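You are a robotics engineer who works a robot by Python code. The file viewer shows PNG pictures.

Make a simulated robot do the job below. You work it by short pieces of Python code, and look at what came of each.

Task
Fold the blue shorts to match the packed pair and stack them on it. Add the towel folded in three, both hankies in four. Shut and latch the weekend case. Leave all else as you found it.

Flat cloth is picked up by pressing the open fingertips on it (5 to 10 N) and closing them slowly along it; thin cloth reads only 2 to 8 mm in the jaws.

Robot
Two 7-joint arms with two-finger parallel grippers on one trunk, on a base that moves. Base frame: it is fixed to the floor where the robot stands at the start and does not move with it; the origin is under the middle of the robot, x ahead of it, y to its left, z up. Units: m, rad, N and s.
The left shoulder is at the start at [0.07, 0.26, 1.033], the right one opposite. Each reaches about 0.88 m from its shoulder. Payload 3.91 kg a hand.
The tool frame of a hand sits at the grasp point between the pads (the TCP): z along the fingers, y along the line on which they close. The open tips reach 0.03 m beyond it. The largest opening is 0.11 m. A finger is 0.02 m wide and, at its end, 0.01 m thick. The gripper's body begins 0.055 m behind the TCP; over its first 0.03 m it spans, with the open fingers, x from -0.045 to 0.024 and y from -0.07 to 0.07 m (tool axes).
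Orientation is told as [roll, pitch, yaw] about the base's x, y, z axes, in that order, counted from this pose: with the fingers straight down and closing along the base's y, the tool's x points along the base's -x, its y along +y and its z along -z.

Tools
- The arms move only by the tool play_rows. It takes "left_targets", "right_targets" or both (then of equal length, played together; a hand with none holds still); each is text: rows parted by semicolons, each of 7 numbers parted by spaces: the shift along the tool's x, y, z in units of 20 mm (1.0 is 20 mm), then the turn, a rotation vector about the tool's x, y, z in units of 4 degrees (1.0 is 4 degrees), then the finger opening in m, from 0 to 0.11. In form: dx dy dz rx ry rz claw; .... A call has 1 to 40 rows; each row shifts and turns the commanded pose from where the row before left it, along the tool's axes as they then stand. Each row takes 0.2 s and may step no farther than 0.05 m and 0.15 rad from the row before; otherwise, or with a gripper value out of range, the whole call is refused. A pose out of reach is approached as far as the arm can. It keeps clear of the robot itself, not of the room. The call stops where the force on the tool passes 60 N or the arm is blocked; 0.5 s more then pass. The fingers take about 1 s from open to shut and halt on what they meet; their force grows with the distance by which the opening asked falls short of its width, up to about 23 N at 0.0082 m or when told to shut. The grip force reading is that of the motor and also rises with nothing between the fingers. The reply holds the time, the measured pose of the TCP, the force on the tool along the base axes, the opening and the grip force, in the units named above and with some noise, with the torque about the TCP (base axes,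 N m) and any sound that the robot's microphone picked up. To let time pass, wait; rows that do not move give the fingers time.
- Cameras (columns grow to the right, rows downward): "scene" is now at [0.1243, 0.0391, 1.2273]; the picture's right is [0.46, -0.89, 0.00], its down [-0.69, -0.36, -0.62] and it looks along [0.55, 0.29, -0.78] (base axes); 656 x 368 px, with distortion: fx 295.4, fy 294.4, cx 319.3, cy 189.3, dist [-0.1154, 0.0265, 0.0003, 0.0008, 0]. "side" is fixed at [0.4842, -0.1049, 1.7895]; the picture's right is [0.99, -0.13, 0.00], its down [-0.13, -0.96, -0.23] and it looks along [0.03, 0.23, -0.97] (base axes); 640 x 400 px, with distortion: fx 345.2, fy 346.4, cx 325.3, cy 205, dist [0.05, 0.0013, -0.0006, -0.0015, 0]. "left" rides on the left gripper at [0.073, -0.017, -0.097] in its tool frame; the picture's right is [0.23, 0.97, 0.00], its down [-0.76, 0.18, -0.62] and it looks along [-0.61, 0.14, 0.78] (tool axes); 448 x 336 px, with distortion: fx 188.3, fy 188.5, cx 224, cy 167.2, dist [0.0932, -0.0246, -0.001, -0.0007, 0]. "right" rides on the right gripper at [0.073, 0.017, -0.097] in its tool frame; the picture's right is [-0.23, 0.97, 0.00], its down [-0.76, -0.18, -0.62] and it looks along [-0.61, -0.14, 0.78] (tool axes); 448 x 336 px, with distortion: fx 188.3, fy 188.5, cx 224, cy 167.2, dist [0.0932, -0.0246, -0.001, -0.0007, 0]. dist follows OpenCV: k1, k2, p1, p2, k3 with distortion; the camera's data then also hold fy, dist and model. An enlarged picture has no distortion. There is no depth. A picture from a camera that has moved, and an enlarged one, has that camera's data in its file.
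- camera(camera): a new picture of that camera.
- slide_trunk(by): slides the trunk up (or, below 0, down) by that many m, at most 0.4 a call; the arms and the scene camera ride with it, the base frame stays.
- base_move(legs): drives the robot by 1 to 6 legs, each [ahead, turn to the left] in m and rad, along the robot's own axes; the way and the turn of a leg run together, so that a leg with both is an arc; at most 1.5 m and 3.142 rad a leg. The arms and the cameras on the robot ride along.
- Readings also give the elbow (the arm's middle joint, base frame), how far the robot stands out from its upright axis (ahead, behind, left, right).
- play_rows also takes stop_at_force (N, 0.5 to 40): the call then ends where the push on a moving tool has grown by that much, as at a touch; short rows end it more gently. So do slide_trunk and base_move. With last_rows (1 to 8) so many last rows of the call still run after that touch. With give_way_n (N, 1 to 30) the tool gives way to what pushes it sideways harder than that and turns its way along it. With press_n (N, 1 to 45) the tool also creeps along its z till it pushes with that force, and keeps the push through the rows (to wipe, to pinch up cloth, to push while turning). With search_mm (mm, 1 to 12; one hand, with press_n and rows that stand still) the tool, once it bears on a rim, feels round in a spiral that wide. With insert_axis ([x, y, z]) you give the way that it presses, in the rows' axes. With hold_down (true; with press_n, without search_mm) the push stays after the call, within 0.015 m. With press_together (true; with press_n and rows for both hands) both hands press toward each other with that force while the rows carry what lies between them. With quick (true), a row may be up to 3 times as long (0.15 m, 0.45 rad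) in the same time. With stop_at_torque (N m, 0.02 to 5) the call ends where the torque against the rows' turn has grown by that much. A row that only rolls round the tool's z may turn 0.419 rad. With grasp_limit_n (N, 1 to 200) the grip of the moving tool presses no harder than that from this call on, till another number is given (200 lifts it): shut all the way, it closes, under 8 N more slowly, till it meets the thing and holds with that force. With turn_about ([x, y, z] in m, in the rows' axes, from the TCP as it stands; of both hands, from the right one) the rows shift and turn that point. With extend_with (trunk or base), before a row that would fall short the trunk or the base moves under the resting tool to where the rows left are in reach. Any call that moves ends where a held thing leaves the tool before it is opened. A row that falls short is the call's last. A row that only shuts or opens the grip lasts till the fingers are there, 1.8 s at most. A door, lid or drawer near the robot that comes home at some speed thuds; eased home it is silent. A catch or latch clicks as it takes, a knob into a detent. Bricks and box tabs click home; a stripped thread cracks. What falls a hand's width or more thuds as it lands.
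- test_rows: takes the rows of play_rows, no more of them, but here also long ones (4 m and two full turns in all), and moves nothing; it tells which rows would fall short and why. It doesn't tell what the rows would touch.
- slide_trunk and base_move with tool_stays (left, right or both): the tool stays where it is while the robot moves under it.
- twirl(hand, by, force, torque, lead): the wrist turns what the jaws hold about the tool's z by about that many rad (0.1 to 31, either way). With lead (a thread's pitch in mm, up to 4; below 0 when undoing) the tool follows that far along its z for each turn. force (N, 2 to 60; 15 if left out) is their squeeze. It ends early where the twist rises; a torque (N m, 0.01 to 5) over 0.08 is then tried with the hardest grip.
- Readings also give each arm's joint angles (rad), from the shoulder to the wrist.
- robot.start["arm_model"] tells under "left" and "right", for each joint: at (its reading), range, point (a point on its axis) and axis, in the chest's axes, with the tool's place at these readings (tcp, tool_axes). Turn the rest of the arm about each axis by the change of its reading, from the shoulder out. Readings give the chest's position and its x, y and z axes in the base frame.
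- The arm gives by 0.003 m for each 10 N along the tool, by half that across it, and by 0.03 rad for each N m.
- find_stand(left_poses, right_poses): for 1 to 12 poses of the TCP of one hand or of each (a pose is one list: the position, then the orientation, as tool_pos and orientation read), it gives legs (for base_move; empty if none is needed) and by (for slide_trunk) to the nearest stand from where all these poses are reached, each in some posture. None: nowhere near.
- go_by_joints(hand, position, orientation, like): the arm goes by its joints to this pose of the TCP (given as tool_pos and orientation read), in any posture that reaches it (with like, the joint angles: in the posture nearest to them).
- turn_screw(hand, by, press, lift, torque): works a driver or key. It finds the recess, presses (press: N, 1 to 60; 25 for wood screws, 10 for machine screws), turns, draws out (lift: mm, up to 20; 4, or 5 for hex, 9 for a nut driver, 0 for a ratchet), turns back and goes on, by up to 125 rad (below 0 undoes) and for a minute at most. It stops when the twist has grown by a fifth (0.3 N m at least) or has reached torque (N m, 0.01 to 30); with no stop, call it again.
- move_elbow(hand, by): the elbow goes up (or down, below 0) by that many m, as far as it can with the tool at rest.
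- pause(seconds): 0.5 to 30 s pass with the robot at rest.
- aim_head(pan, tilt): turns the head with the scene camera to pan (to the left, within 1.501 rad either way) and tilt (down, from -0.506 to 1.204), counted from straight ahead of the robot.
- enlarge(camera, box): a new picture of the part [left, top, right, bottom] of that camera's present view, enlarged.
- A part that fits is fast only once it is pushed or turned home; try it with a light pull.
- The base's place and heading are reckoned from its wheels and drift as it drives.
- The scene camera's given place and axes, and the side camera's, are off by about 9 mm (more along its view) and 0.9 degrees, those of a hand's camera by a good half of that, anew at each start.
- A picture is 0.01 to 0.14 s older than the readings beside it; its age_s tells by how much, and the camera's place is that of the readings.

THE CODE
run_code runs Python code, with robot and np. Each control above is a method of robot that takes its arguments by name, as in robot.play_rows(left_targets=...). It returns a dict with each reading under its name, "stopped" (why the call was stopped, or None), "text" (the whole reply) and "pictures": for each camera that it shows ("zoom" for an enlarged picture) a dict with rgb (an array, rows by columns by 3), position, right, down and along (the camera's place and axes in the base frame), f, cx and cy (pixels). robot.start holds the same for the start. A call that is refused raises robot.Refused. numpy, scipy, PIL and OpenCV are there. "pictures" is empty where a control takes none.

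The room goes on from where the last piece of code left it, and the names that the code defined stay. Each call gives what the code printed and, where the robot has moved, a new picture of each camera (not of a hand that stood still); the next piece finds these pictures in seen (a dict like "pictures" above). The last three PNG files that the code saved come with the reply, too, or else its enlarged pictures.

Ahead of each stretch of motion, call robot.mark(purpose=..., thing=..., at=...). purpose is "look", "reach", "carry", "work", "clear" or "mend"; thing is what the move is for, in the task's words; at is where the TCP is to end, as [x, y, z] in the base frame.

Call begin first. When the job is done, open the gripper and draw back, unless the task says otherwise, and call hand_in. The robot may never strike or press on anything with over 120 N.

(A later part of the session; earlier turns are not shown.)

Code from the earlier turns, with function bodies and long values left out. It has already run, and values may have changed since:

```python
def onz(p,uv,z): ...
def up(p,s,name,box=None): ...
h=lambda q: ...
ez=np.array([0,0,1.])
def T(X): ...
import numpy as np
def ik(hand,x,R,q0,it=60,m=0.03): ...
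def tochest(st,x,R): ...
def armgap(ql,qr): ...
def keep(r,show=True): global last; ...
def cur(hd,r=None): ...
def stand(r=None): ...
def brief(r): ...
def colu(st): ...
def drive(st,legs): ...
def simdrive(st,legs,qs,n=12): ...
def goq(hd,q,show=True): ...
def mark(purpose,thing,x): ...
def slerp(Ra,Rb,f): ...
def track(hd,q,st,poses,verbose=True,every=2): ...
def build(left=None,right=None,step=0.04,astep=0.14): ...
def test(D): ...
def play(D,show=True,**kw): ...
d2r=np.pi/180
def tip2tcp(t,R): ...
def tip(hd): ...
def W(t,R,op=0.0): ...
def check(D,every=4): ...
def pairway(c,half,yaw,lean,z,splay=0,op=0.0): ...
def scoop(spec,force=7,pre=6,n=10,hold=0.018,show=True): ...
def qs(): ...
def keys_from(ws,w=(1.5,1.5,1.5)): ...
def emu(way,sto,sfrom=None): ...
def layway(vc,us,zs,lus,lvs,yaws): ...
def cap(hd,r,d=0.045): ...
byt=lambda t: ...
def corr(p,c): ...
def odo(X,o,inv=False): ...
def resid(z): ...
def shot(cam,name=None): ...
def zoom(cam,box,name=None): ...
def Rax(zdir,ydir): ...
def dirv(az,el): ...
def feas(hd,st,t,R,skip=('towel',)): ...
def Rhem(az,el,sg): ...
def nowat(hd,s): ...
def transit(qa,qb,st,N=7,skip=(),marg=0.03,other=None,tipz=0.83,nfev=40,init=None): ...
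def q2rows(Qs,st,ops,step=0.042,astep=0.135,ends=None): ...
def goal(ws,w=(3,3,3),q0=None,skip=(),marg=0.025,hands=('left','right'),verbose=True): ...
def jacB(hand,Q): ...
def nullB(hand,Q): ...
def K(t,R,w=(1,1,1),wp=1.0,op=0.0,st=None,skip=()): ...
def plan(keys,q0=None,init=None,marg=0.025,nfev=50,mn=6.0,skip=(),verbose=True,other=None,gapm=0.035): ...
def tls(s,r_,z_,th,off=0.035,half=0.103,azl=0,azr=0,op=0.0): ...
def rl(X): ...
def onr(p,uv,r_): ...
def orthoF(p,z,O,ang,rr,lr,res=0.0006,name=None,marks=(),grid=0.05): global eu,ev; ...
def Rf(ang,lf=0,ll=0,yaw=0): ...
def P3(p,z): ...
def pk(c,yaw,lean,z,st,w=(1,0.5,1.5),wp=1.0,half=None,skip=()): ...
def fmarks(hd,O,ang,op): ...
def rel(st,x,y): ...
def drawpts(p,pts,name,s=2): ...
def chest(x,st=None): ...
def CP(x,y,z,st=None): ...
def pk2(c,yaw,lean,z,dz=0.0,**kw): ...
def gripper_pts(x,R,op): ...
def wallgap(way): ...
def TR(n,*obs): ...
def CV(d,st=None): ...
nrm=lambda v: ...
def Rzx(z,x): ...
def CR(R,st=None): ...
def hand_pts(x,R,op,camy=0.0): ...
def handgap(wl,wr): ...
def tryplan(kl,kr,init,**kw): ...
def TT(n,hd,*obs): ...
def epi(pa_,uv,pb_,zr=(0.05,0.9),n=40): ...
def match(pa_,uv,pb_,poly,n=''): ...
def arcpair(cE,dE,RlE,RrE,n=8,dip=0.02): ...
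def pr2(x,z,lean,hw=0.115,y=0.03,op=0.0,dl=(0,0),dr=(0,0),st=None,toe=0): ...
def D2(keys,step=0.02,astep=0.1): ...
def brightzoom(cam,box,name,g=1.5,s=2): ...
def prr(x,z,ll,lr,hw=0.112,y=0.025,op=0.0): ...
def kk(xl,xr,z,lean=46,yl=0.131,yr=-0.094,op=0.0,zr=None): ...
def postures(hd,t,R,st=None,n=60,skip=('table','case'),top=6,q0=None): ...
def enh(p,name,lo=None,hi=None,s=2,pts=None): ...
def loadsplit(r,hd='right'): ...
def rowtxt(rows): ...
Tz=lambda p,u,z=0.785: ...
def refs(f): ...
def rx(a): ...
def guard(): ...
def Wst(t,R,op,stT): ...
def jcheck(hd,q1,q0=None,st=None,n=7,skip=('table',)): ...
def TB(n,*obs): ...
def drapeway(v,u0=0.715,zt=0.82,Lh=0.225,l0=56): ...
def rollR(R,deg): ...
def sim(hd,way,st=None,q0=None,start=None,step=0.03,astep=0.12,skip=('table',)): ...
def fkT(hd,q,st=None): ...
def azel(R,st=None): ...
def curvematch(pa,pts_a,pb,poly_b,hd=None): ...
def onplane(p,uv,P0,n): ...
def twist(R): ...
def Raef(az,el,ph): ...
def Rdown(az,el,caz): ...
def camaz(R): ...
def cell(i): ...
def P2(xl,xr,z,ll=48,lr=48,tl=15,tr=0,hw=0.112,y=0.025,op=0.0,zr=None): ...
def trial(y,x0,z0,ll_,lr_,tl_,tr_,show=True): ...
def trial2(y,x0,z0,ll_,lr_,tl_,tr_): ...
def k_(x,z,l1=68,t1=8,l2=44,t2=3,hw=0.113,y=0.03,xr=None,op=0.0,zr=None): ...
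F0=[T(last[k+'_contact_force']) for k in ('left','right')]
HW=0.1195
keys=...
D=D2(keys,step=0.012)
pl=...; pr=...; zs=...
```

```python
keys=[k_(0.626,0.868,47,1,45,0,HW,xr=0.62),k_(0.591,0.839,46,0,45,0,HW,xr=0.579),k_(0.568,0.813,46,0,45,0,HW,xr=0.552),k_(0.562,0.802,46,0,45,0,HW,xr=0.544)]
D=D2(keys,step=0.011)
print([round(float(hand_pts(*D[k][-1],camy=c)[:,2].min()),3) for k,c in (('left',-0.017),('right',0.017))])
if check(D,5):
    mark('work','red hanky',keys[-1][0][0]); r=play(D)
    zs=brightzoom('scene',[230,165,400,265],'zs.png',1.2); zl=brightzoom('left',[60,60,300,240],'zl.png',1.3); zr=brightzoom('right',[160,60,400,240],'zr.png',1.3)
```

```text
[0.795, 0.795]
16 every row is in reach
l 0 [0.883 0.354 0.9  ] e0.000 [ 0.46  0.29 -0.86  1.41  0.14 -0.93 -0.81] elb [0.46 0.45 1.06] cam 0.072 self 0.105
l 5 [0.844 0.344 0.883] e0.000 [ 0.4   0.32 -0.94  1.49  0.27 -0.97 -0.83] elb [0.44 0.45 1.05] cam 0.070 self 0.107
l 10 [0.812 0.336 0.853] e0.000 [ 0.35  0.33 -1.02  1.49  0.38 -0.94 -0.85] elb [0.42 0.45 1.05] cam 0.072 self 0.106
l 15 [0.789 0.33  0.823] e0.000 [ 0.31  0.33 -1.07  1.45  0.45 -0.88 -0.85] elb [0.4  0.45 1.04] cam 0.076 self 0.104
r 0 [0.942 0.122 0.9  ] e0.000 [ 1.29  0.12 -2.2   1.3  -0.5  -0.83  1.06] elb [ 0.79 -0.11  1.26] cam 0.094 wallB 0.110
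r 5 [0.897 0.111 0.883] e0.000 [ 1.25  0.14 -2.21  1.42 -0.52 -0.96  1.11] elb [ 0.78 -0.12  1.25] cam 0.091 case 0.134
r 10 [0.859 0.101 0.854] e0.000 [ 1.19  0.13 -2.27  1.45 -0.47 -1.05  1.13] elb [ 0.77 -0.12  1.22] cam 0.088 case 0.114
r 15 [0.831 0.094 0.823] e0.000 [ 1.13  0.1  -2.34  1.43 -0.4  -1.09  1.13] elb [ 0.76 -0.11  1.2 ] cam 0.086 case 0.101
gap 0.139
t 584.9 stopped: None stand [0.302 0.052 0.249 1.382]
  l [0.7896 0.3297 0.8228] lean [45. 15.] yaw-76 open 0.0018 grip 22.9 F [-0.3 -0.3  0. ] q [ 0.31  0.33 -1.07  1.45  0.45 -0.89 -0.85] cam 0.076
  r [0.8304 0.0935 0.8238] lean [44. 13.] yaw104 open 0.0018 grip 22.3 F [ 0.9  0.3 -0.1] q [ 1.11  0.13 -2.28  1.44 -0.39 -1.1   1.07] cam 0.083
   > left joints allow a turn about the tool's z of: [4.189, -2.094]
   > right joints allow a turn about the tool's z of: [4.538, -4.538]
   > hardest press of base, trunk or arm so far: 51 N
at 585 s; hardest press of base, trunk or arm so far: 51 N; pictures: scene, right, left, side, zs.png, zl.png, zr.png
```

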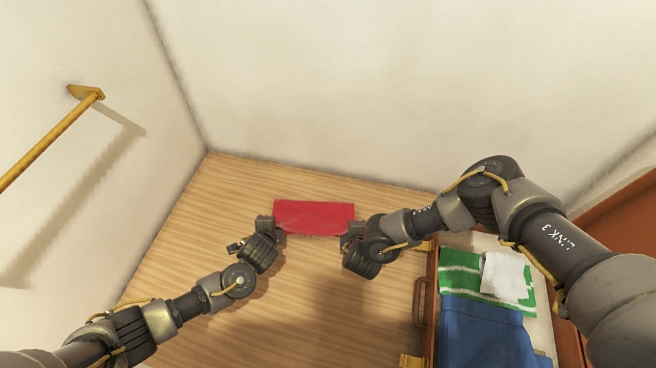

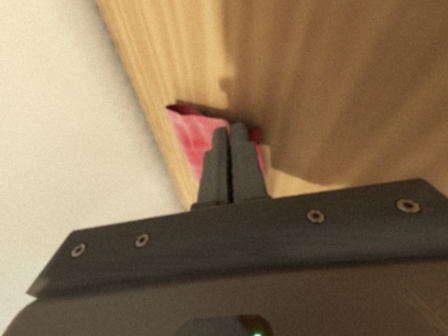

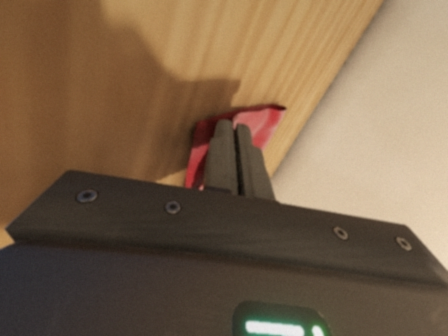

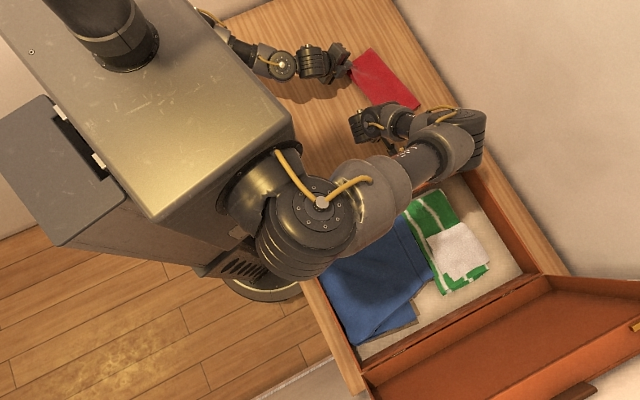

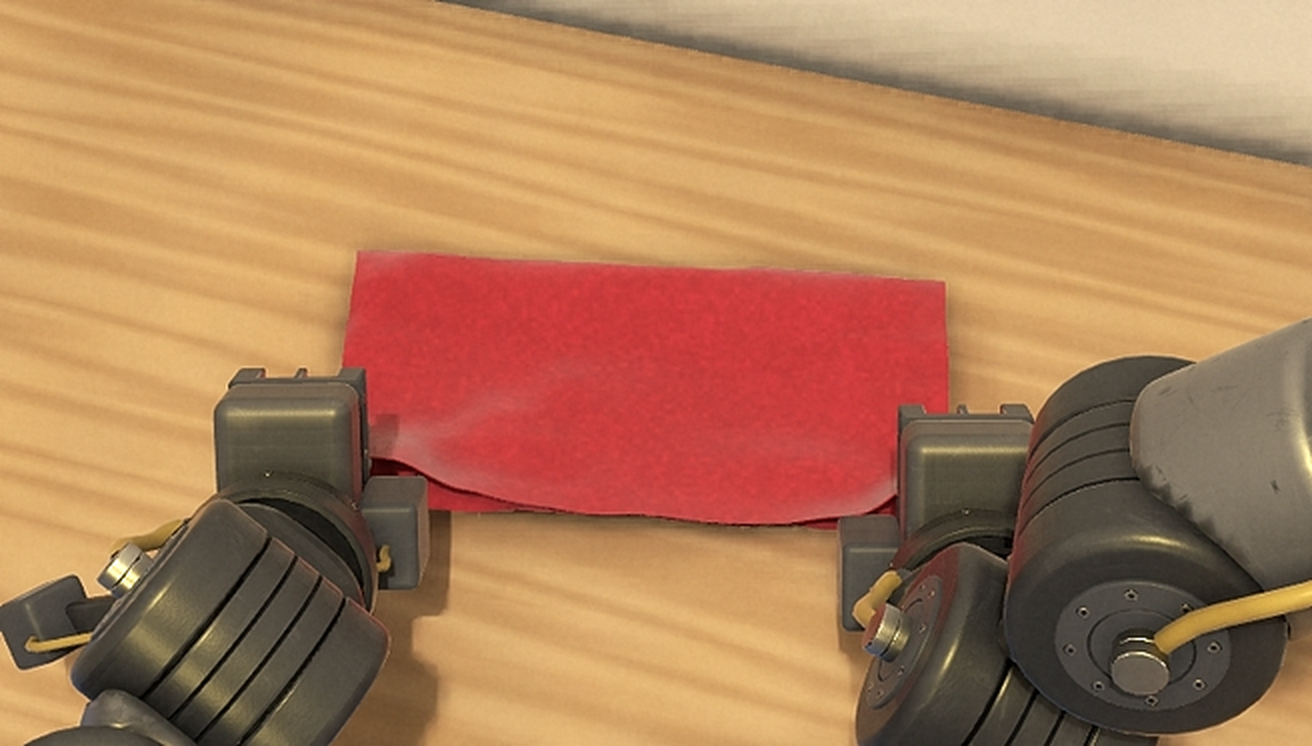

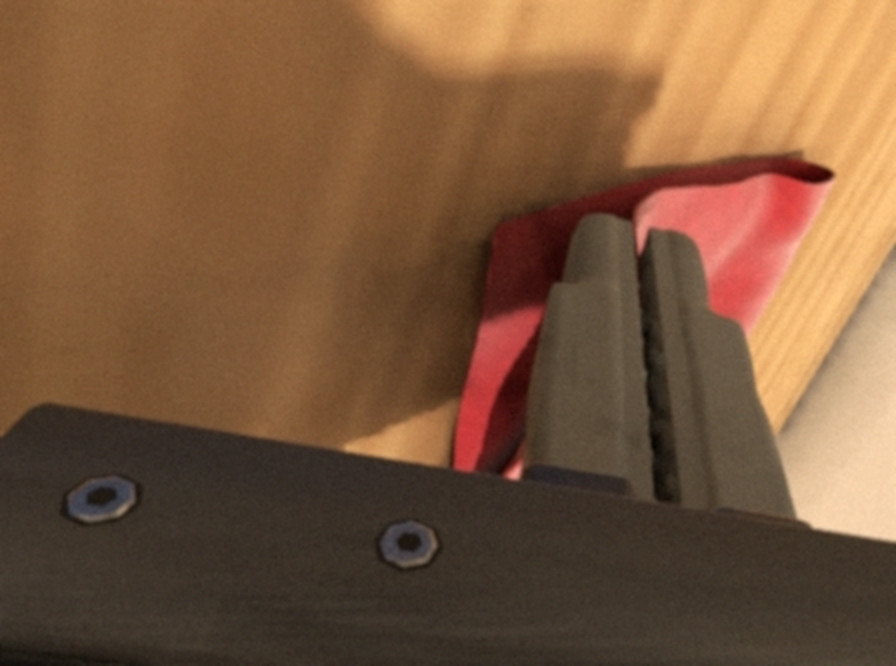

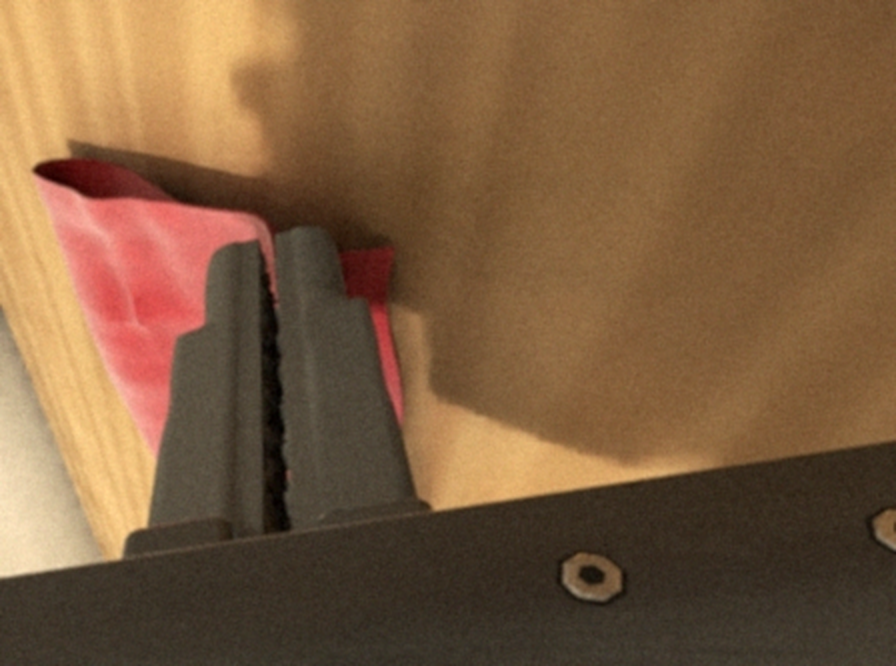

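```python
print('Lcam hem',chest(T(onz(zl,h((495,232)),0.785))).round(3),'Rcam hem',chest(T(onz(zr,h((393,250)),0.785))).round(3))
fR=TR('fold R',(zs,h((945,282))),(zr,h((34,169)))); fL=TR('fold L',(zs,h((358,251))),(zl,h((835,175))))
for u in [(440,510),(640,518),(830,529)]: print('hem',chest(T(onz(zs,h(u),0.785))).round(3))
for u in [(430,482),(560,511),(760,524),(860,508)]: print('top',[chest(T(onz(zs,h(u),z_)))[:2].round(3) for z_ in (0.795,0.81)])
print('tips',chest(tip('left')).round(3),chest(tip('right')).round(3), 'fold R table',CP(*fR).round(3),'L',CP(*fL).round(3))
```

```text
Lcam hem [0.543 0.153 0.785] Rcam hem [ 0.523 -0.093  0.785]
fold R [ 0.643 -0.102  0.795] [0.0009 0.0009]
fold L [0.662 0.154 0.796] [0.0015 0.0015]
hem [0.54  0.11  0.785]
hem [0.536 0.028 0.785]
hem [ 0.531 -0.049  0.785]
top [array([0.548, 0.113]), array([0.54 , 0.111])]
top [array([0.535, 0.06 ]), array([0.527, 0.059])]
top [array([ 0.529, -0.021]), array([ 0.521, -0.02 ])]
top [array([ 0.536, -0.061]), array([ 0.528, -0.06 ])]
tips [0.562 0.15  0.802] [ 0.543 -0.09   0.802] fold R table [0.951 0.111 0.795] L [0.906 0.364 0.796]
at 585 s; hardest press of base, trunk or arm so far: 51 N; pictures: none, as the robot has not moved
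```

```python
guard()
sa=10*d2r; nrm_f=np.array([np.cos(sa),np.sin(sa),0]); al=np.array([-np.sin(sa),np.cos(sa),0])
Cr=CP(*fR)+al*0.03; pin=np.r_[(Cr-nrm_f*0.008)[:2],0.783]; print('pin',pin.round(4))
RLp=Rf(sa,2,-12,-90); RLh=Rf(sa,8,-14,-90)
for leg in [(0.03,-0.24),(0.03,-0.28),(0.02,-0.30)]:
    st4=drive(stand(),[leg]); 
    for zt in (1.383,1.335):
        s4=np.r_[st4[:3],zt]; print(leg,s4.round(3),'colu',round(colu(s4),3))
        postures('left',pin,RLp,s4,n=25,top=2)
    postures('right',pin+[-0.08,-0.011,0.067],Rzx(dirv(96,-36),[0,0,-1]),s4,n=25,top=3,skip=('table',))
```

```text
restored ['tl_']
pin [0.9376 0.1396 0.783 ]
(0.03, -0.24) [0.332 0.055 0.009 1.383] colu 0.278
   [ 0.98 -0.09 -1.11  0.21 -0.94 -0.35  0.13] wallB 0.051 cam 0.101 self 0.102
   [ 1.05 -0.07 -1.74  0.36 -0.89  0.08  0.63] wallB 0.051 self 0.105 cam 0.117
(0.03, -0.24) [0.332 0.055 0.009 1.335] colu 0.278
   [ 0.74 -0.02 -0.33  0.73 -1.01 -1.12 -0.15] wallB 0.051 cam 0.053 self 0.090
   [ 1.03  0.08 -1.31  0.67 -1.09 -0.32  0.54] wallB 0.051 cam 0.105 self 0.123
   [ 0.82  0.15 -1.04  0.97 -1.02  0.09  0.29] case 0.076 self 0.113 wallB 0.116
   [ 1.14  0.21 -1.95  1.15 -0.24  0.41  0.95] case 0.076 wallB 0.116 cam 0.117
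   [ 0.72  0.05 -0.62  0.85 -1.24 -0.19  0.04] case 0.076 self 0.093 cam 0.108
(0.03, -0.28) [ 0.332  0.055 -0.031  1.383] colu 0.281
   [ 0.97  0.05 -1.29  0.48 -0.97 -0.28  0.4 ] wallB 0.051 cam 0.105 self 0.113
   [ 0.69 -0.01 -0.32  0.65 -0.78 -1.04 -0.36] wallB 0.051 cam 0.058 self 0.086
(0.03, -0.28) [ 0.332  0.055 -0.031  1.335] colu 0.281
   [ 1.16  0.16 -1.76  0.87 -0.93 -0.05  0.9 ] wallB 0.051 cam 0.114 self 0.140
   [ 0.86  0.11 -0.79  0.73 -1.16 -0.73  0.29] wallB 0.051 cam 0.082 self 0.116
   [ 1.11  0.16 -1.84  1.08 -0.37  0.43  0.85] case 0.076 wallB 0.116 cam 0.119
   [ 0.78  0.03 -0.8   0.8  -1.17 -0.06  0.08] case 0.076 self 0.096 cam 0.113
   [ 0.84  0.09 -1.05  0.88 -1.03  0.11  0.25] case 0.076 self 0.107 wallB 0.116
(0.02, -0.3) [ 0.322  0.054 -0.051  1.383] colu 0.273
   [ 1.24  0.01 -2.52  0.77 -0.4   0.34  1.4 ] wallB 0.051 cam 0.112 self 0.129
   [ 0.57 -0.14  0.01  0.8  -0.23 -1.28 -1.06] wallB 0.051 self 0.055 cam 0.059
(0.02, -0.3) [ 0.322  0.054 -0.051  1.335] colu 0.273
   [ 0.83  0.1  -0.64  0.71 -1.14 -0.83  0.18] wallB 0.051 cam 0.075 self 0.114
   [ 1.24  0.15 -2.    0.9  -0.79  0.1   1.06] wallB 0.051 cam 0.116 self 0.145
   [ 0.93  0.06 -1.25  0.81 -0.93  0.27  0.32] case 0.076 self 0.110 wallB 0.116
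   [ 0.85 -0.02 -0.88  0.67 -1.15  0.03  0.05] case 0.076 self 0.097 cam 0.116
   [ 1.1   0.11 -1.81  0.98 -0.43  0.48  0.8 ] case 0.076 wallB 0.116 cam 0.119
at 585 s; hardest press of base, trunk or arm so far: 51 N; pictures: none, as the robot has not moved
```

```python
leg=(0.03,-0.25); st4=drive(stand(),[leg]); st4[3]-=0.05; print(st4)
Rg=Rzx(dirv(92,-42),[0,0,-1])
wR=Wst([0.825,0.025,0.925],Rg,0.05,st4); wL=Wst(pin+[-0.015,0.015,0.065],RLh,0.036,st4)
tLc,RLc=tip('left'),cur('left')[1]; tRc,RRc=tip('right'),cur('right')[1]
bk=-CV([1,0,0])
l0=W(tLc+CV([-1,0.25,0])*0.035+ez*0.008,RLc,0.016); r0=W(tRc+CV([-1,-0.25,0])*0.035+ez*0.008,RRc,0.016)
def between(a_,b_,f_,dz=0,op=0.03): 
    ta=a_[0]+0.03*a_[1][:,2]; tb=b_[0]+0.03*b_[1][:,2]; return W(ta+(tb-ta)*f_+ez*dz,slerp(a_[1],b_[1],f_),op)
wl=[l0,between(l0,wL,0.15,0.035,0.02),between(l0,wL,0.55,0.025,0.03),wL]
wr=[r0,between(r0,wR,0.15,0.025,0.025),between(r0,wR,0.55,0.01,0.04),wR]
D=build(left=wl,right=wr,step=0.02,astep=0.13)
for k in D: D[k]=[(*cur(k),0.014)]+[(a_,b_,max(c_2,0.016)) for a_,b_,c_2 in D[k]]
ok=check(D,4); print(min(handgap(a_,b_) for a_,b_ in zip(D['left'],D['right'])))
Qe={k:track(k,qs()[k],stand(),D[k],verbose=False)[-1] for k in D}
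simdrive(stand(),[leg],Qe,4)
print('then',sim('left',[W(pin,RLp)],st=st4,q0=Qe['left'],start=W(pin+[-0.015,0.015,0.065],RLh)[:2]))
```

```text
[ 0.3321  0.0553 -0.0008  1.3322]
14 every row is in reach
l 0 [0.79  0.33  0.823] e0.000 [ 0.31  0.33 -1.07  1.45  0.45 -0.89 -0.85] elb [0.41 0.45 1.04] cam 0.076 self 0.104
l 4 [0.763 0.326 0.864] e0.000 [ 0.28  0.39 -1.03  1.68  0.43 -1.07 -0.86] elb [0.39 0.47 1.04] cam 0.065 self 0.117
l 8 [0.794 0.315 0.903] e0.000 [ 0.22  0.12 -0.43  1.69 -0.21 -1.33 -0.81] elb [0.4  0.38 1.02] cam 0.047 self 0.067
l 12 [0.833 0.302 0.923] e0.000 [ 0.37 -0.19  0.    1.48 -0.4  -1.59 -0.97] elb [0.48 0.29 1.05] self 0.017 cam 0.035
l 13 [0.843 0.299 0.927] e0.000 [ 0.43 -0.23  0.07  1.4  -0.4  -1.64 -0.99] elb [0.5  0.28 1.06] self 0.020 cam 0.033
r 0 [0.83  0.094 0.824] e0.000 [ 1.11  0.13 -2.28  1.44 -0.39 -1.1   1.07] elb [ 0.76 -0.13  1.2 ] cam 0.083 case 0.101
r 4 [0.799 0.081 0.866] e0.000 [ 1.17  0.24 -2.21  1.71 -0.46 -1.13  1.1 ] elb [ 0.78 -0.16  1.22] cam 0.083 case 0.096
r 8 [0.796 0.096 0.923] e0.000 [ 1.32  0.41 -2.15  1.83 -0.36 -0.67  1.05] elb [ 0.8  -0.22  1.28] cam 0.100 case 0.121
r 12 [0.794 0.117 0.98 ] e0.000 [ 1.37  0.52 -2.05  1.73 -0.31  0.    1.06] elb [ 0.8  -0.26  1.3 ] cam 0.115 case 0.148
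r 13 [0.794 0.123 0.995] e0.000 [ 1.37  0.52 -2.03  1.68 -0.3   0.18  1.08] elb [ 0.8  -0.26  1.3 ] cam 0.116 case 0.154
gap 0.137
0.08395939769782175
[0.3  0.05 0.25 1.38] col0.277 l [0.84 0.3  0.93] cam 0.033 r [0.79 0.12 1.  ] cam 0.116
[0.31 0.05 0.17 1.38] col0.277 l [0.87 0.26 0.93] cam 0.033 r [0.81 0.08 1.  ] cam 0.116
[0.32 0.05 0.08 1.38] col0.277 l [0.9  0.21 0.93] cam 0.033 r [0.82 0.04 1.  ] case 0.112
[ 0.33  0.06 -0.    1.38] col0.277 l [0.92 0.16 0.93] cam 0.033 r [0.83 0.   1.  ] lid 0.091
then (3.1106717191508936e-05, {'wallB': 0.051, 'self': 0.028, 'cam': 0.036}, array([ 0.55, -0.18, -0.01,  0.99, -0.33, -1.45, -0.97]), 0.15)
at 585 s; hardest press of base, trunk or arm so far: 51 N; pictures: scene, side
```

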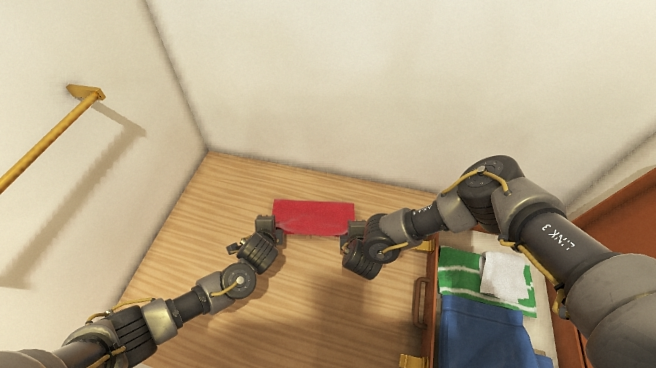

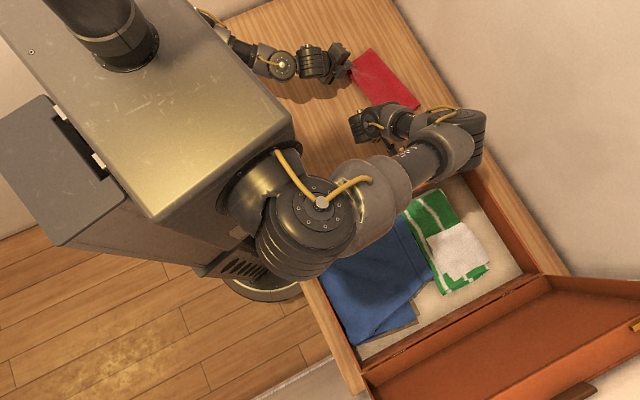

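```python
wl=[l0,between(l0,wL,0.05,0.02,0.02),between(l0,wL,0.12,0.04,0.03),between(l0,wL,0.2,0.055,0.036)]
D=build(left=wl,right=wr,step=0.02,astep=0.13)
for k in D: D[k]=[(*cur(k),0.014)]+[(a_,b_,max(c_2,0.016)) for a_,b_,c_2 in D[k]]
xL=tip2tcp(pin+[-0.015,0.015,0.065],RLh)
qL,e=ik('left',*tochest(st4,xL,RLh),np.array([0.98,0.25,-1.15,1.1,-1.15,-0.5,0.7]),m=0.05); print(qL.round(2),e)
Ql=track('left',qs()['left'],stand(),D['left'],verbose=False)[-1]
jcheck('left',qL,Ql,n=5)
print(sim('left',[W(pin,RLp)],st=st4,q0=qL,start=(xL,RLh)))
print([round(armgap(Ql+(qL-Ql)*f_,Qe['right']),3) for f_ in (0,.33,.66,1)])
t_=test(D); print(t_)
if 'every row' in t_:
    mark('clear','red hanky',wR[0]); r=play(D)
    zs=brightzoom('scene',[230,165,400,265],'zs.png',1.2)
```

```text
[ 0.98  0.3  -1.14  1.22 -1.24 -0.56  0.8 ] 1.5406660370369134e-05
l [0.79  0.327 0.883] cam 0.054 self 0.110
l [0.85  0.281 0.894] cam 0.057 self 0.112
l [0.876 0.251 0.892] cam 0.069 self 0.122
l [0.874 0.253 0.888] cam 0.084 rail 0.127
l [0.85  0.294 0.898] rail 0.095 cam 0.098
(0.00013465483483146606, {'wallB': 0.051}, array([ 1.01,  0.1 , -1.22,  0.7 , -1.11, -0.39,  0.52]), 0.21)
[0.176, 0.125, 0.12, 0.141]
every row is in reach
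t 588.9 stopped: None stand [0.302 0.052 0.249 1.383]
  l [0.7714 0.3237 0.9055] lean [38.  9.] yaw-72 open 0.0346 grip 0.1 F [-0.5 -0.2 -0.1] q [ 0.25  0.35 -0.83  1.79  0.21 -1.22 -0.84] cam 0.055
  r [0.7929 0.1229 0.995 ] lean [-17.  47.] yaw106 open 0.0507 grip 0.1 F [0.1 0.7 0.1] q [ 1.37  0.52 -2.03  1.68 -0.29  0.17  1.08] cam 0.116
   > left joints allow a turn about the tool's z of: [4.538, -1.745]
   > right joints allow a turn about the tool's z of: [2.094, -4.189]
   > hardest press of base, trunk or arm so far: 51 N
at 589 s; hardest press of base, trunk or arm so far: 51 N; pictures: scene, right, left, side, zs.png
```

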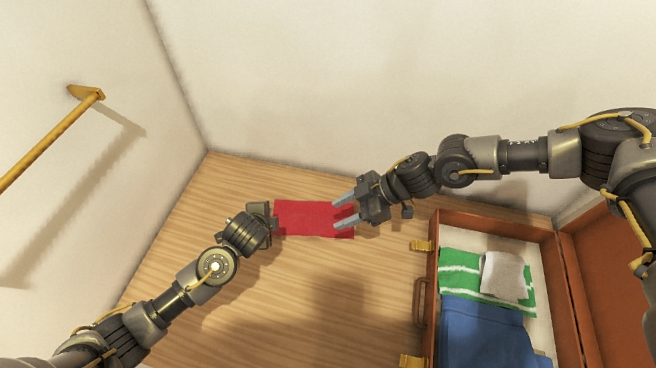

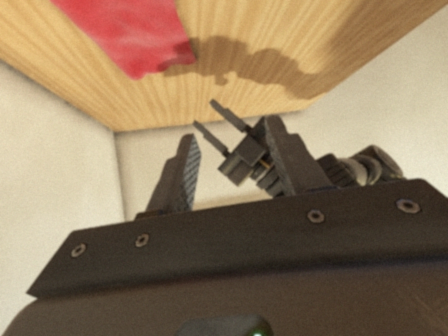

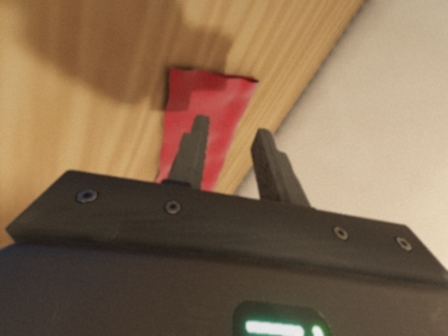

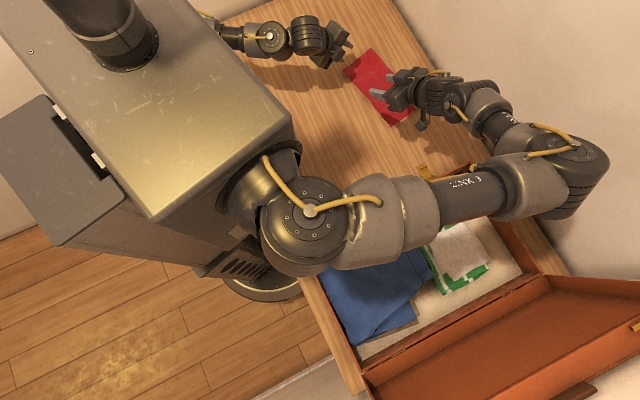

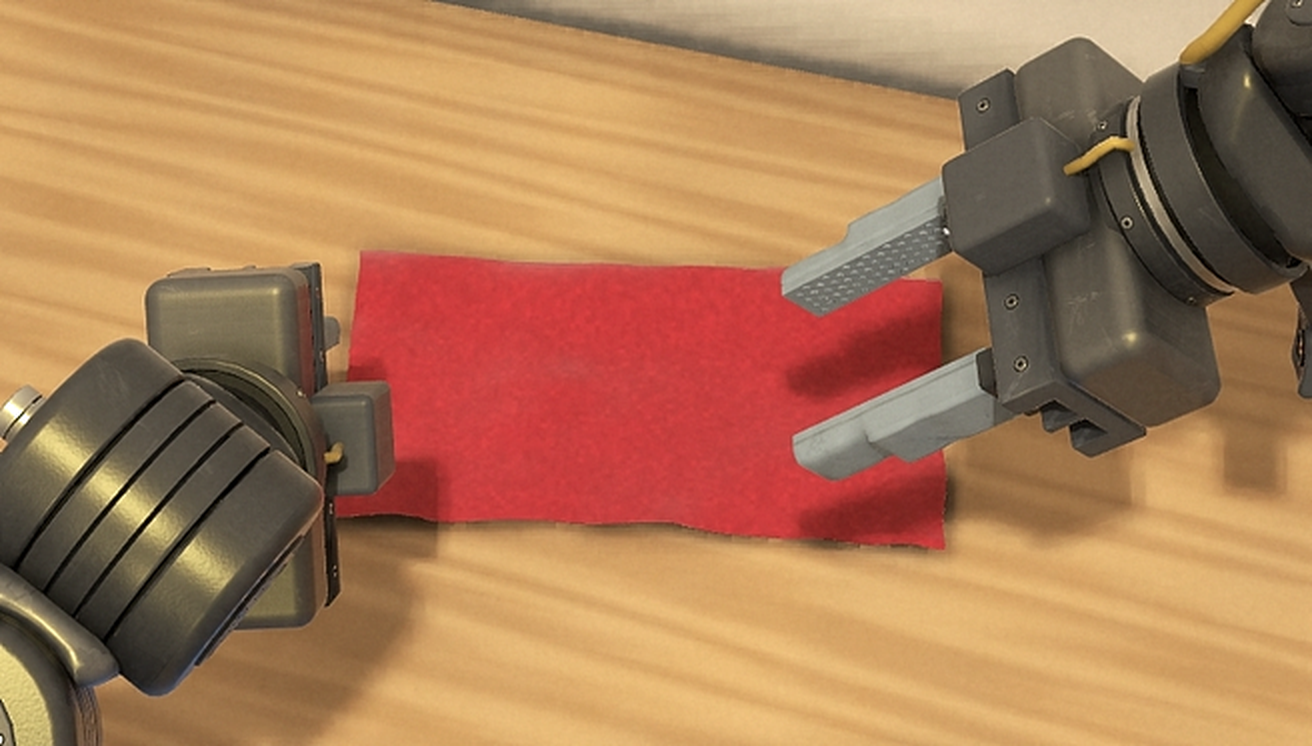

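```python
for u in [(945,549),(700,530),(440,522),(340,517)]: print('edge',chest(T(onz(zs,h(u),0.787))).round(3))
mark('reach','red hanky',xL); goq('left',qL,show=False)
simdrive(stand(),[leg],qs(),3)
keep(robot.base_move(legs=[list(leg)]),False); print(stand())
dz=st4[3]-stand()[3]
if abs(dz)>0.015: keep(robot.slide_trunk(by=float(dz)),False)
brief(last)
pl=shot('left'); up(pl,2,'zl.png'); pr=shot('right'); up(pr,2,'zr.png'); zs=brightzoom('scene',[170,150,340,260],'zs.png',1.2)
```

```text
edge [ 0.522 -0.095  0.787]
edge [0.53  0.004 0.787]
edge [0.534 0.109 0.787]
edge [0.537 0.15  0.787]
[0.3  0.05 0.25 1.38] col0.277 l [0.84 0.3  0.93] rail 0.096 r [0.79 0.12 0.99] cam 0.116
[0.32 0.05 0.12 1.38] col0.277 l [0.88 0.23 0.93] cam 0.098 r [0.81 0.06 0.99] cam 0.116
[ 0.33  0.06 -0.    1.38] col0.277 l [0.92 0.16 0.93] wallB 0.079 r [0.83 0.   0.99] lid 0.092
[ 0.3329  0.0547 -0.0074  1.3826]
t 594.2 stopped: None stand [ 0.332  0.055 -0.007  1.332]
  l [0.9183 0.1572 0.8778] lean [ 11. -13.] yaw-79 open 0.0346 grip 0.0 F [-0.4 -0.1 -0.5] q [ 0.97  0.3  -1.13  1.23 -1.25 -0.57  0.79] wallB 0.078
  r [ 0.8258 -0.0002  0.9446] lean [-2. 48.] yaw92 open 0.0507 grip 0.1 F [0.1 0.5 0. ] q [ 1.37  0.52 -2.03  1.68 -0.29  0.17  1.07] case 0.053
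   > hardest press of base, trunk or arm so far: 51 N
at 594 s; hardest press of base, trunk or arm so far: 51 N; pictures: scene, right, left, side, zl.png, zr.png, zs.png
```

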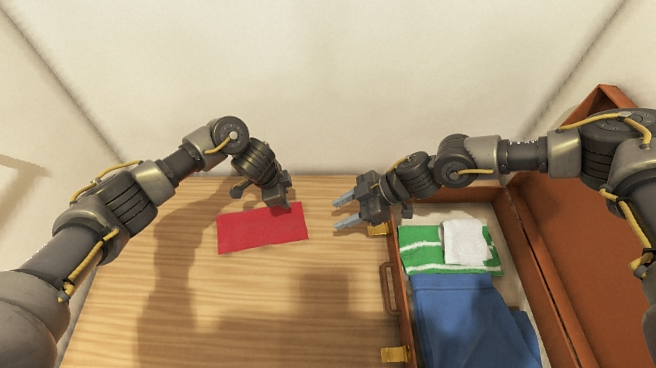

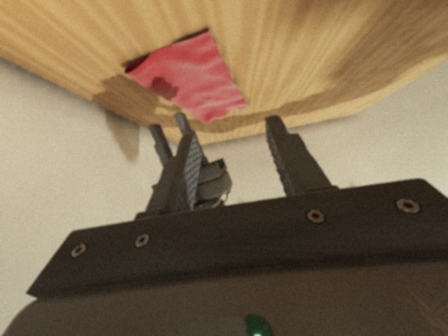

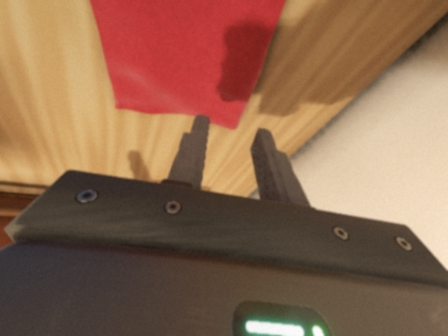

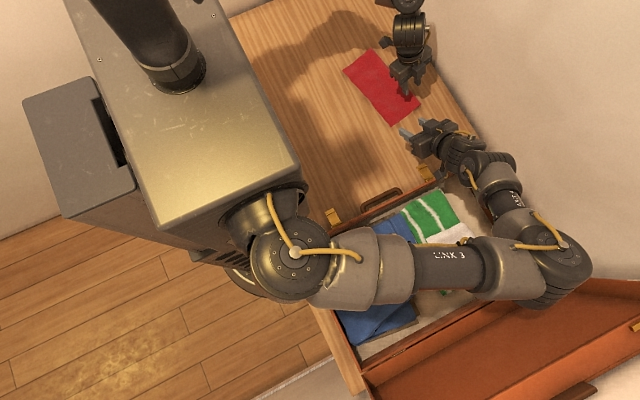

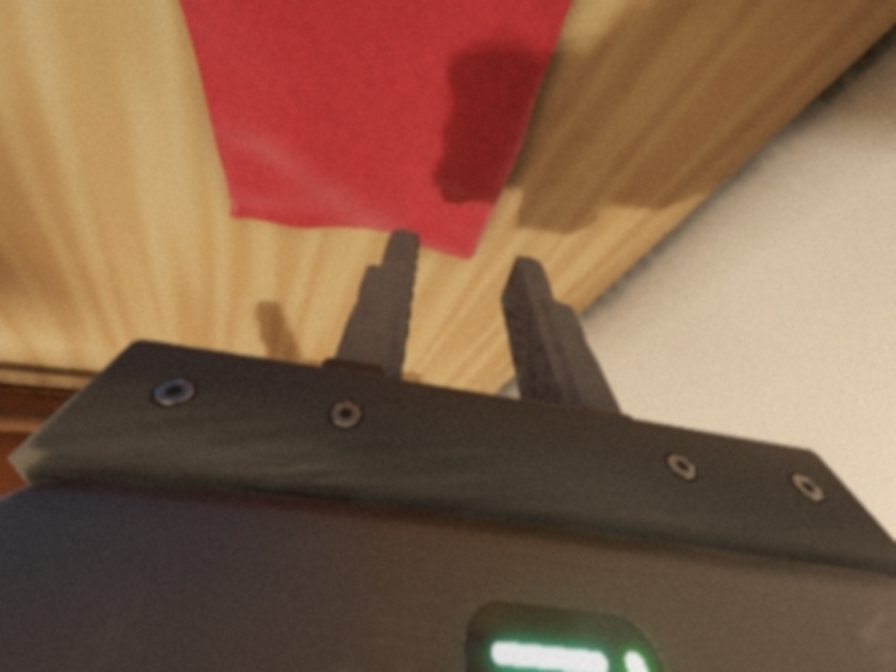

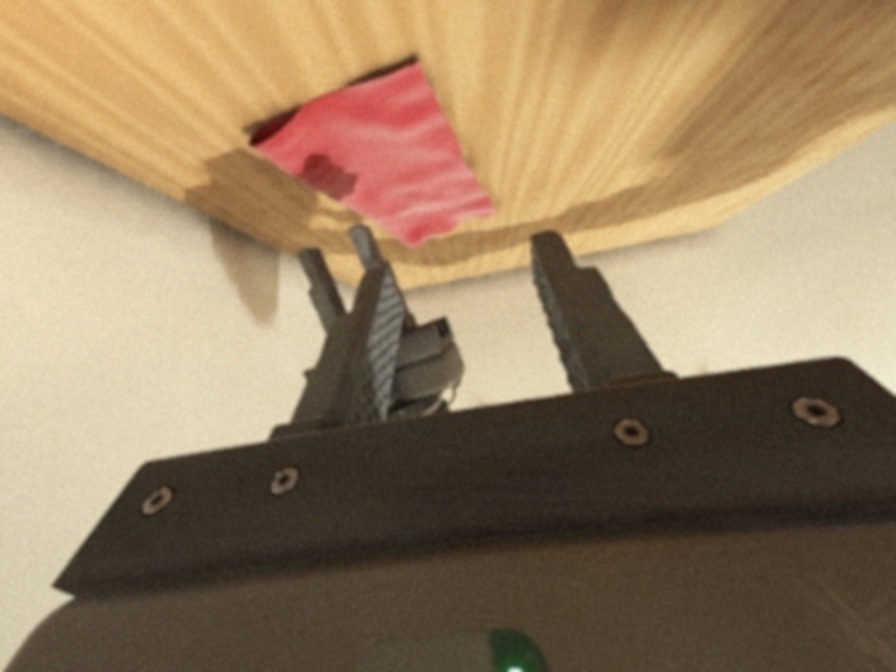

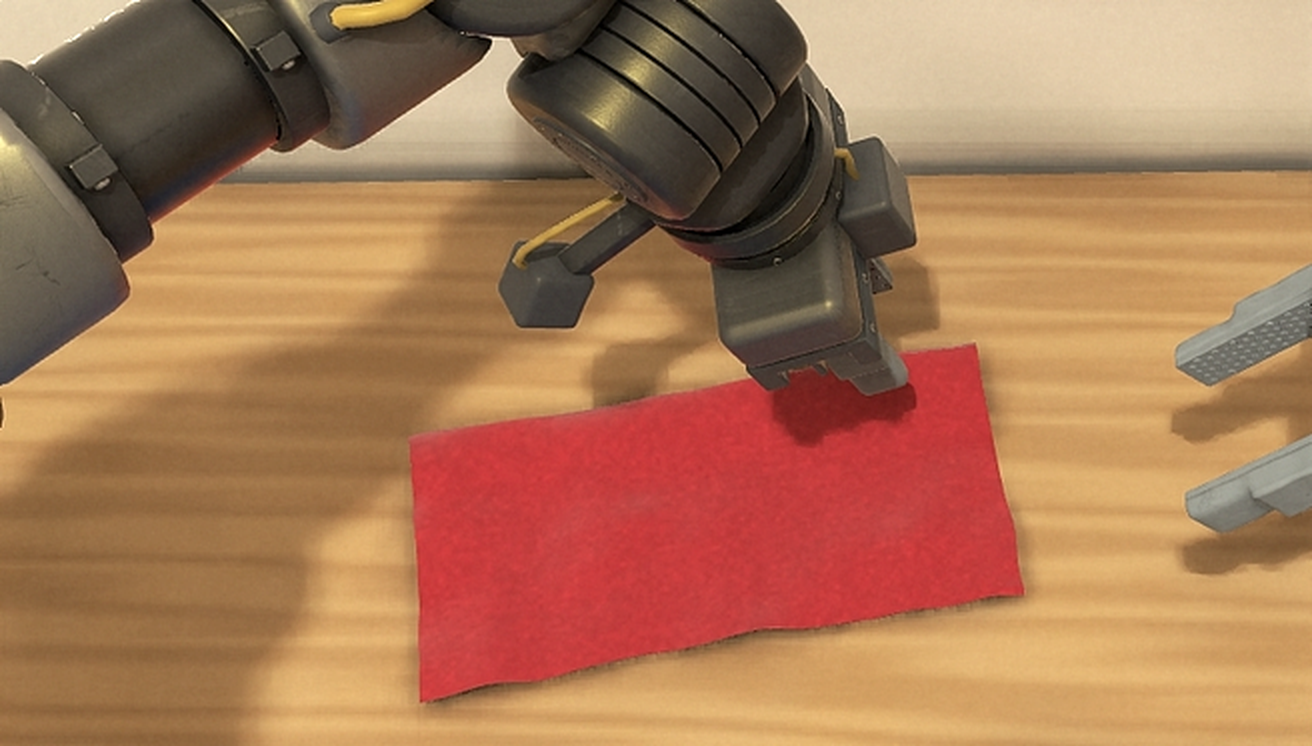

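```python
zr=brightzoom('right',[110,15,230,105],'zr.png',1.2)
fR=TB('fold R',(zs,h((975,343))),(pl,h((470,258))),(pr,h((250,143))))
cR=TB('corner R',(zs,h((1024,596))),(pl,h((231,216))),(pr,h((416,62))))
for u in [(573,0),(535,100),(500,195)]: print(u,Tz(pl,u,0.792).round(4))
print(Tz(zs,(410,437),0.795).round(3),Tz(zs,(420,703),0.786).round(3))
```

```text
fold R [0.954 0.113 0.792] [0.0009 0.001  0.0019]
corner R [0.832 0.089 0.784] [0.0006 0.0008 0.0007]
(573, 0) [0.9379 0.2233 0.792 ]
(535, 100) [0.943  0.1944 0.792 ]
(500, 195) [0.9508 0.1534 0.792 ]
[0.906 0.361 0.795] [0.785 0.335 0.786]
at 594 s; hardest press of base, trunk or arm so far: 51 N; pictures: zr.png
```

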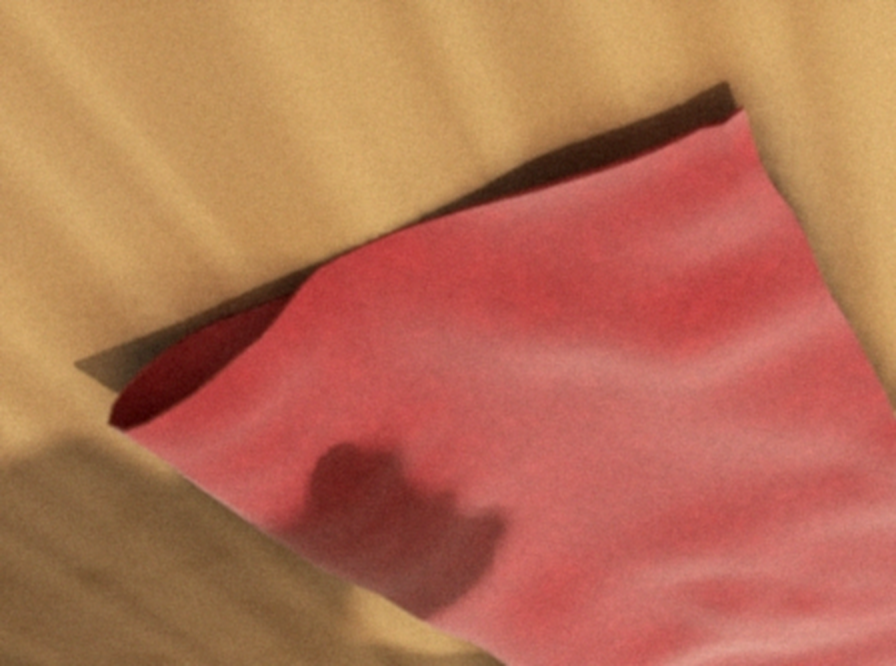

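```python
guard()
pin=np.array([0.9435,0.1415,0.783]); RLp=Rf(sa,2,-12,-90)
D=build(left=[W(pin+[-0.002,0.004,0.03],RLp,0.037),W(pin+[0,0,0.009],RLp,0.037)],step=0.02)
if check(D,10):
    mark('reach','red hanky',tip2tcp(pin,RLp)); play(D,show=False)
    D=build(left=[W(pin-[0,0,0.006],RLp,0.037)],step=0.004); play(D,stop_at_force=3,show=False,grasp_limit_n=200); print(tip('left'),last['stopped'])
    zr0=brightzoom('right',[110,15,230,105],'zr0.png',1.2)
    dv=-nrm(cur('left')[1][:,1]*[1,1,0])
    mark('work','red hanky',cur('left')[0])
    scoop({'left':(0.037,dv)},force=5,pre=2,n=7,hold=0.016)
    zr=brightzoom('right',[110,15,230,105],'zr.png',1.2); pl=shot('left'); up(pl,2,'zl.png')
```

```text
5 every row is in reach
l 0 [0.925 0.155 0.866] e0.000 [ 0.99  0.26 -1.14  1.11 -1.23 -0.53  0.74] elb [0.72 0.38 1.14] wallB 0.067 cam 0.099
l 4 [0.941 0.147 0.821] e0.000 [ 1.02  0.11 -1.21  0.71 -1.13 -0.4   0.52] elb [0.73 0.33 1.14] wallB 0.045 cam 0.102
gap 0.141
[0.9439 0.1418 0.7844] stopped in row 4 (left hand): the force on the tool changed by as much as was asked; the commanded pose now lies on the row's line, as far along as the tool got
t 604.8 stopped: None stand [ 0.332  0.055 -0.007  1.332]
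  l [0.9312 0.1447 0.8129] lean [  4. -11.] yaw-80 open 0.0021 grip 9.5 F [-0.5 -0.7  4.3] q [ 0.99  0.12 -1.2   0.75 -1.13 -0.42  0.54] wallB 0.055
  r [ 0.8254 -0.0003  0.9443] lean [-2. 48.] yaw92 open 0.0507 grip 0.0 F [ 0.4  0.6 -0.1] q [ 1.37  0.52 -2.03  1.68 -0.29  0.17  1.07] case 0.053
   > left joints allow a turn about the tool's z of: [4.363, -4.189]
   > hardest press of base, trunk or arm so far: 51 N
at 605 s; hardest press of base, trunk or arm so far: 51 N; pictures: scene, left, side, zr0.png, zr.png, zl.png
```

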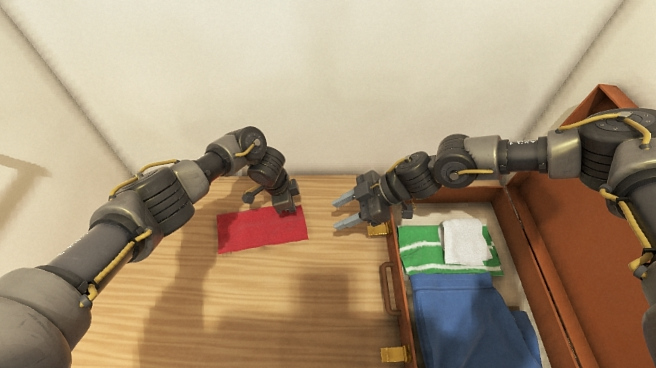

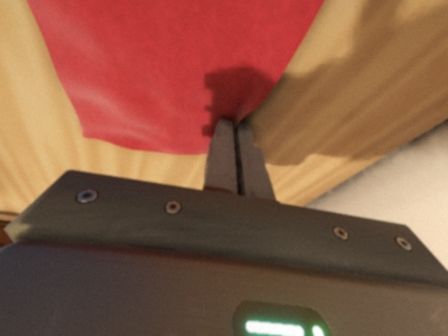

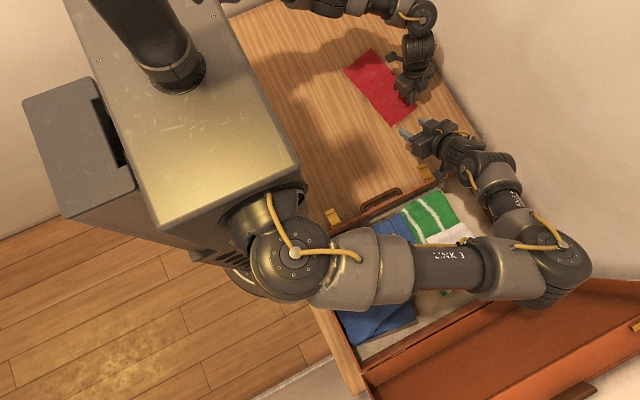

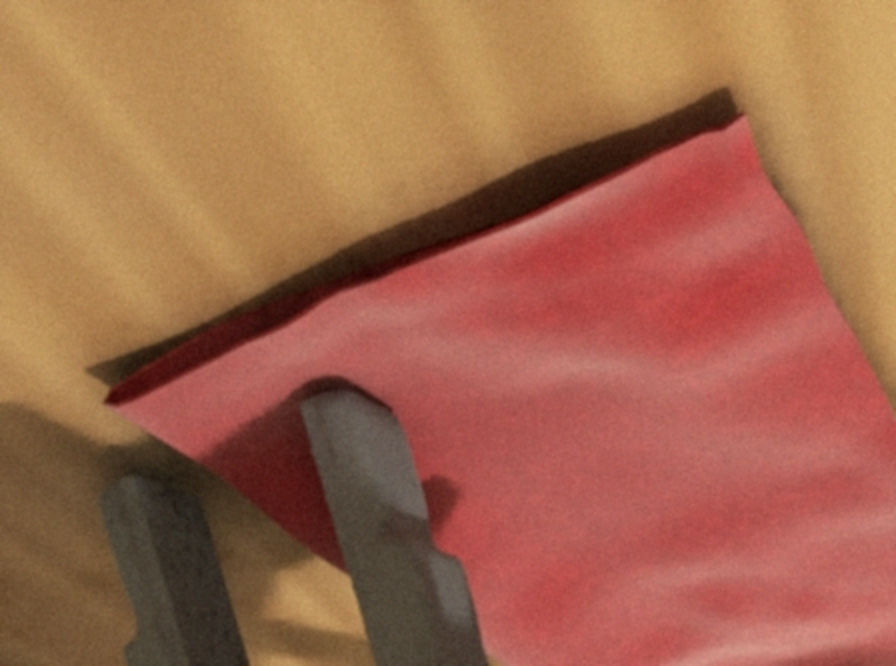

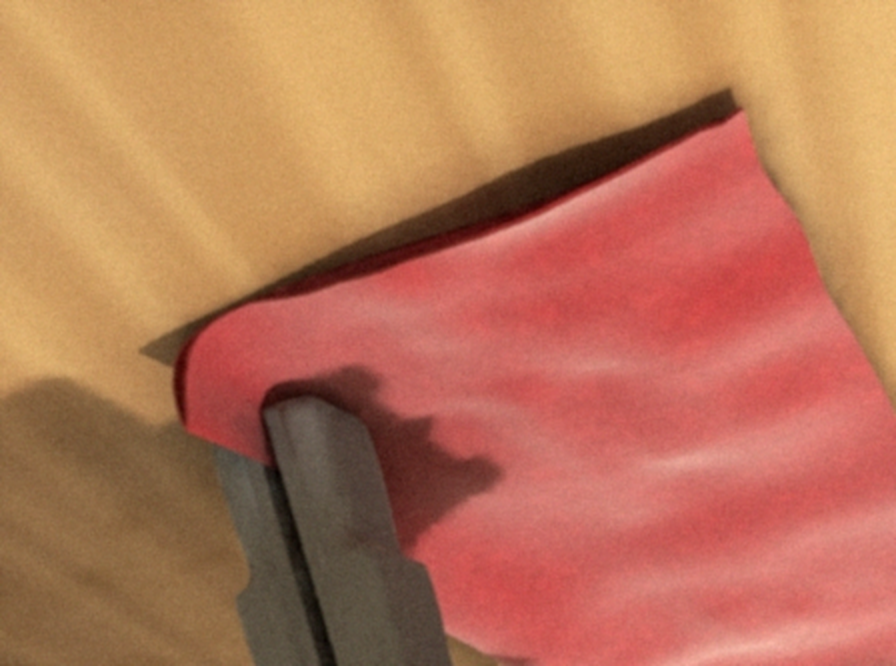

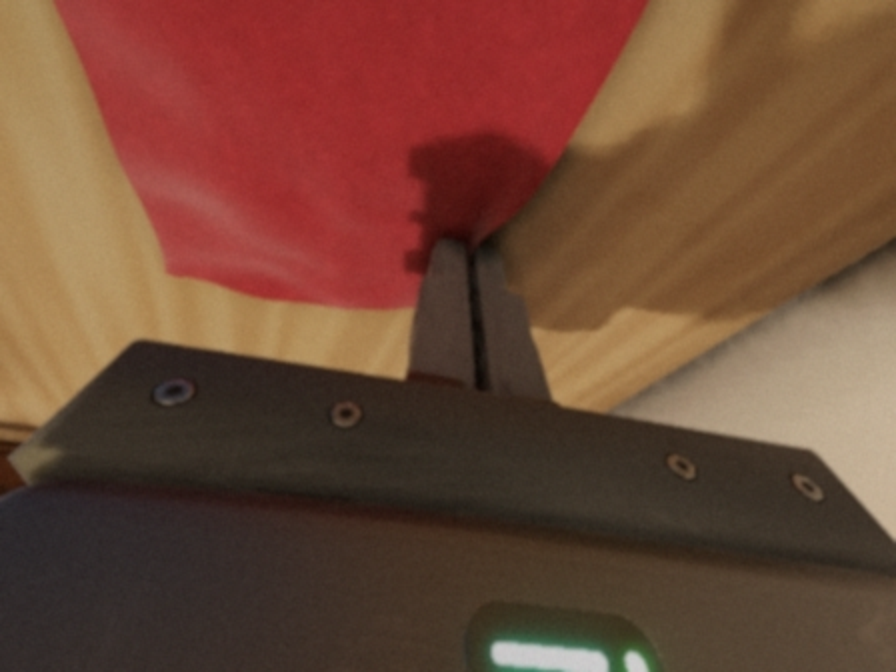

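```python
print(tip('left'))
RLu=Rf(sa,0,-36,-90); tLu=np.array([0.857,0.149,0.893])
D=build(left=[W([0.926,0.14,0.82],Rf(sa,2,-18,-90),0),W([0.898,0.145,0.865],Rf(sa,0,-28,-90),0),W(tLu,RLu,0)],step=0.014)
D['left']=[(*cur('left'),0.0)]*2+D['left']
if check(D,6):
    mark('work','red hanky',D['left'][-1][0]); play(D)
    zr=brightzoom('right',[130,20,290,170],'zr.png',1.2)
    zs=brightzoom('scene',[200,165,360,265],'zs.png',1.2); zd=brightzoom('side',[335,40,445,145],'zd.png',1.2)
```

```text
[0.9333 0.1388 0.7836]
13 every row is in reach
l 0 [0.931 0.145 0.813] e0.000 [ 0.99  0.12 -1.2   0.75 -1.13 -0.42  0.54] elb [0.73 0.33 1.13] wallB 0.055 cam 0.101
l 6 [0.909 0.154 0.87 ] e0.000 [ 0.93  0.32 -1.05  1.17 -1.22 -0.38  0.69] elb [0.71 0.41 1.12] wallB 0.078 cam 0.104
l 12 [0.854 0.166 0.917] e0.000 [ 0.78  0.52 -0.9   1.58 -1.21 -0.29  0.81] elb [0.66 0.48 1.1 ] cam 0.108 wallB 0.135
gap 0.147
t 608.6 stopped: None stand [ 0.333  0.055 -0.007  1.332]
  l [0.8546 0.1672 0.9136] lean [  7. -35.] yaw-80 open 0.0019 grip 9.3 F [-0.5 -0.2 -0.3] q [ 0.77  0.52 -0.9   1.57 -1.21 -0.29  0.8 ] cam 0.108
  r [ 0.8261 -0.0002  0.9439] lean [-2. 48.] yaw92 open 0.0507 grip 0.1 F [0.6 0.4 0. ] q [ 1.37  0.52 -2.03  1.68 -0.29  0.17  1.07] case 0.053
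   > left joints allow a turn about the tool's z of: [4.014, -2.269]
   > hardest press of base, trunk or arm so far: 51 N
at 609 s; hardest press of base, trunk or arm so far: 51 N; pictures: scene, left, side, zr.png, zs.png, zd.png
```

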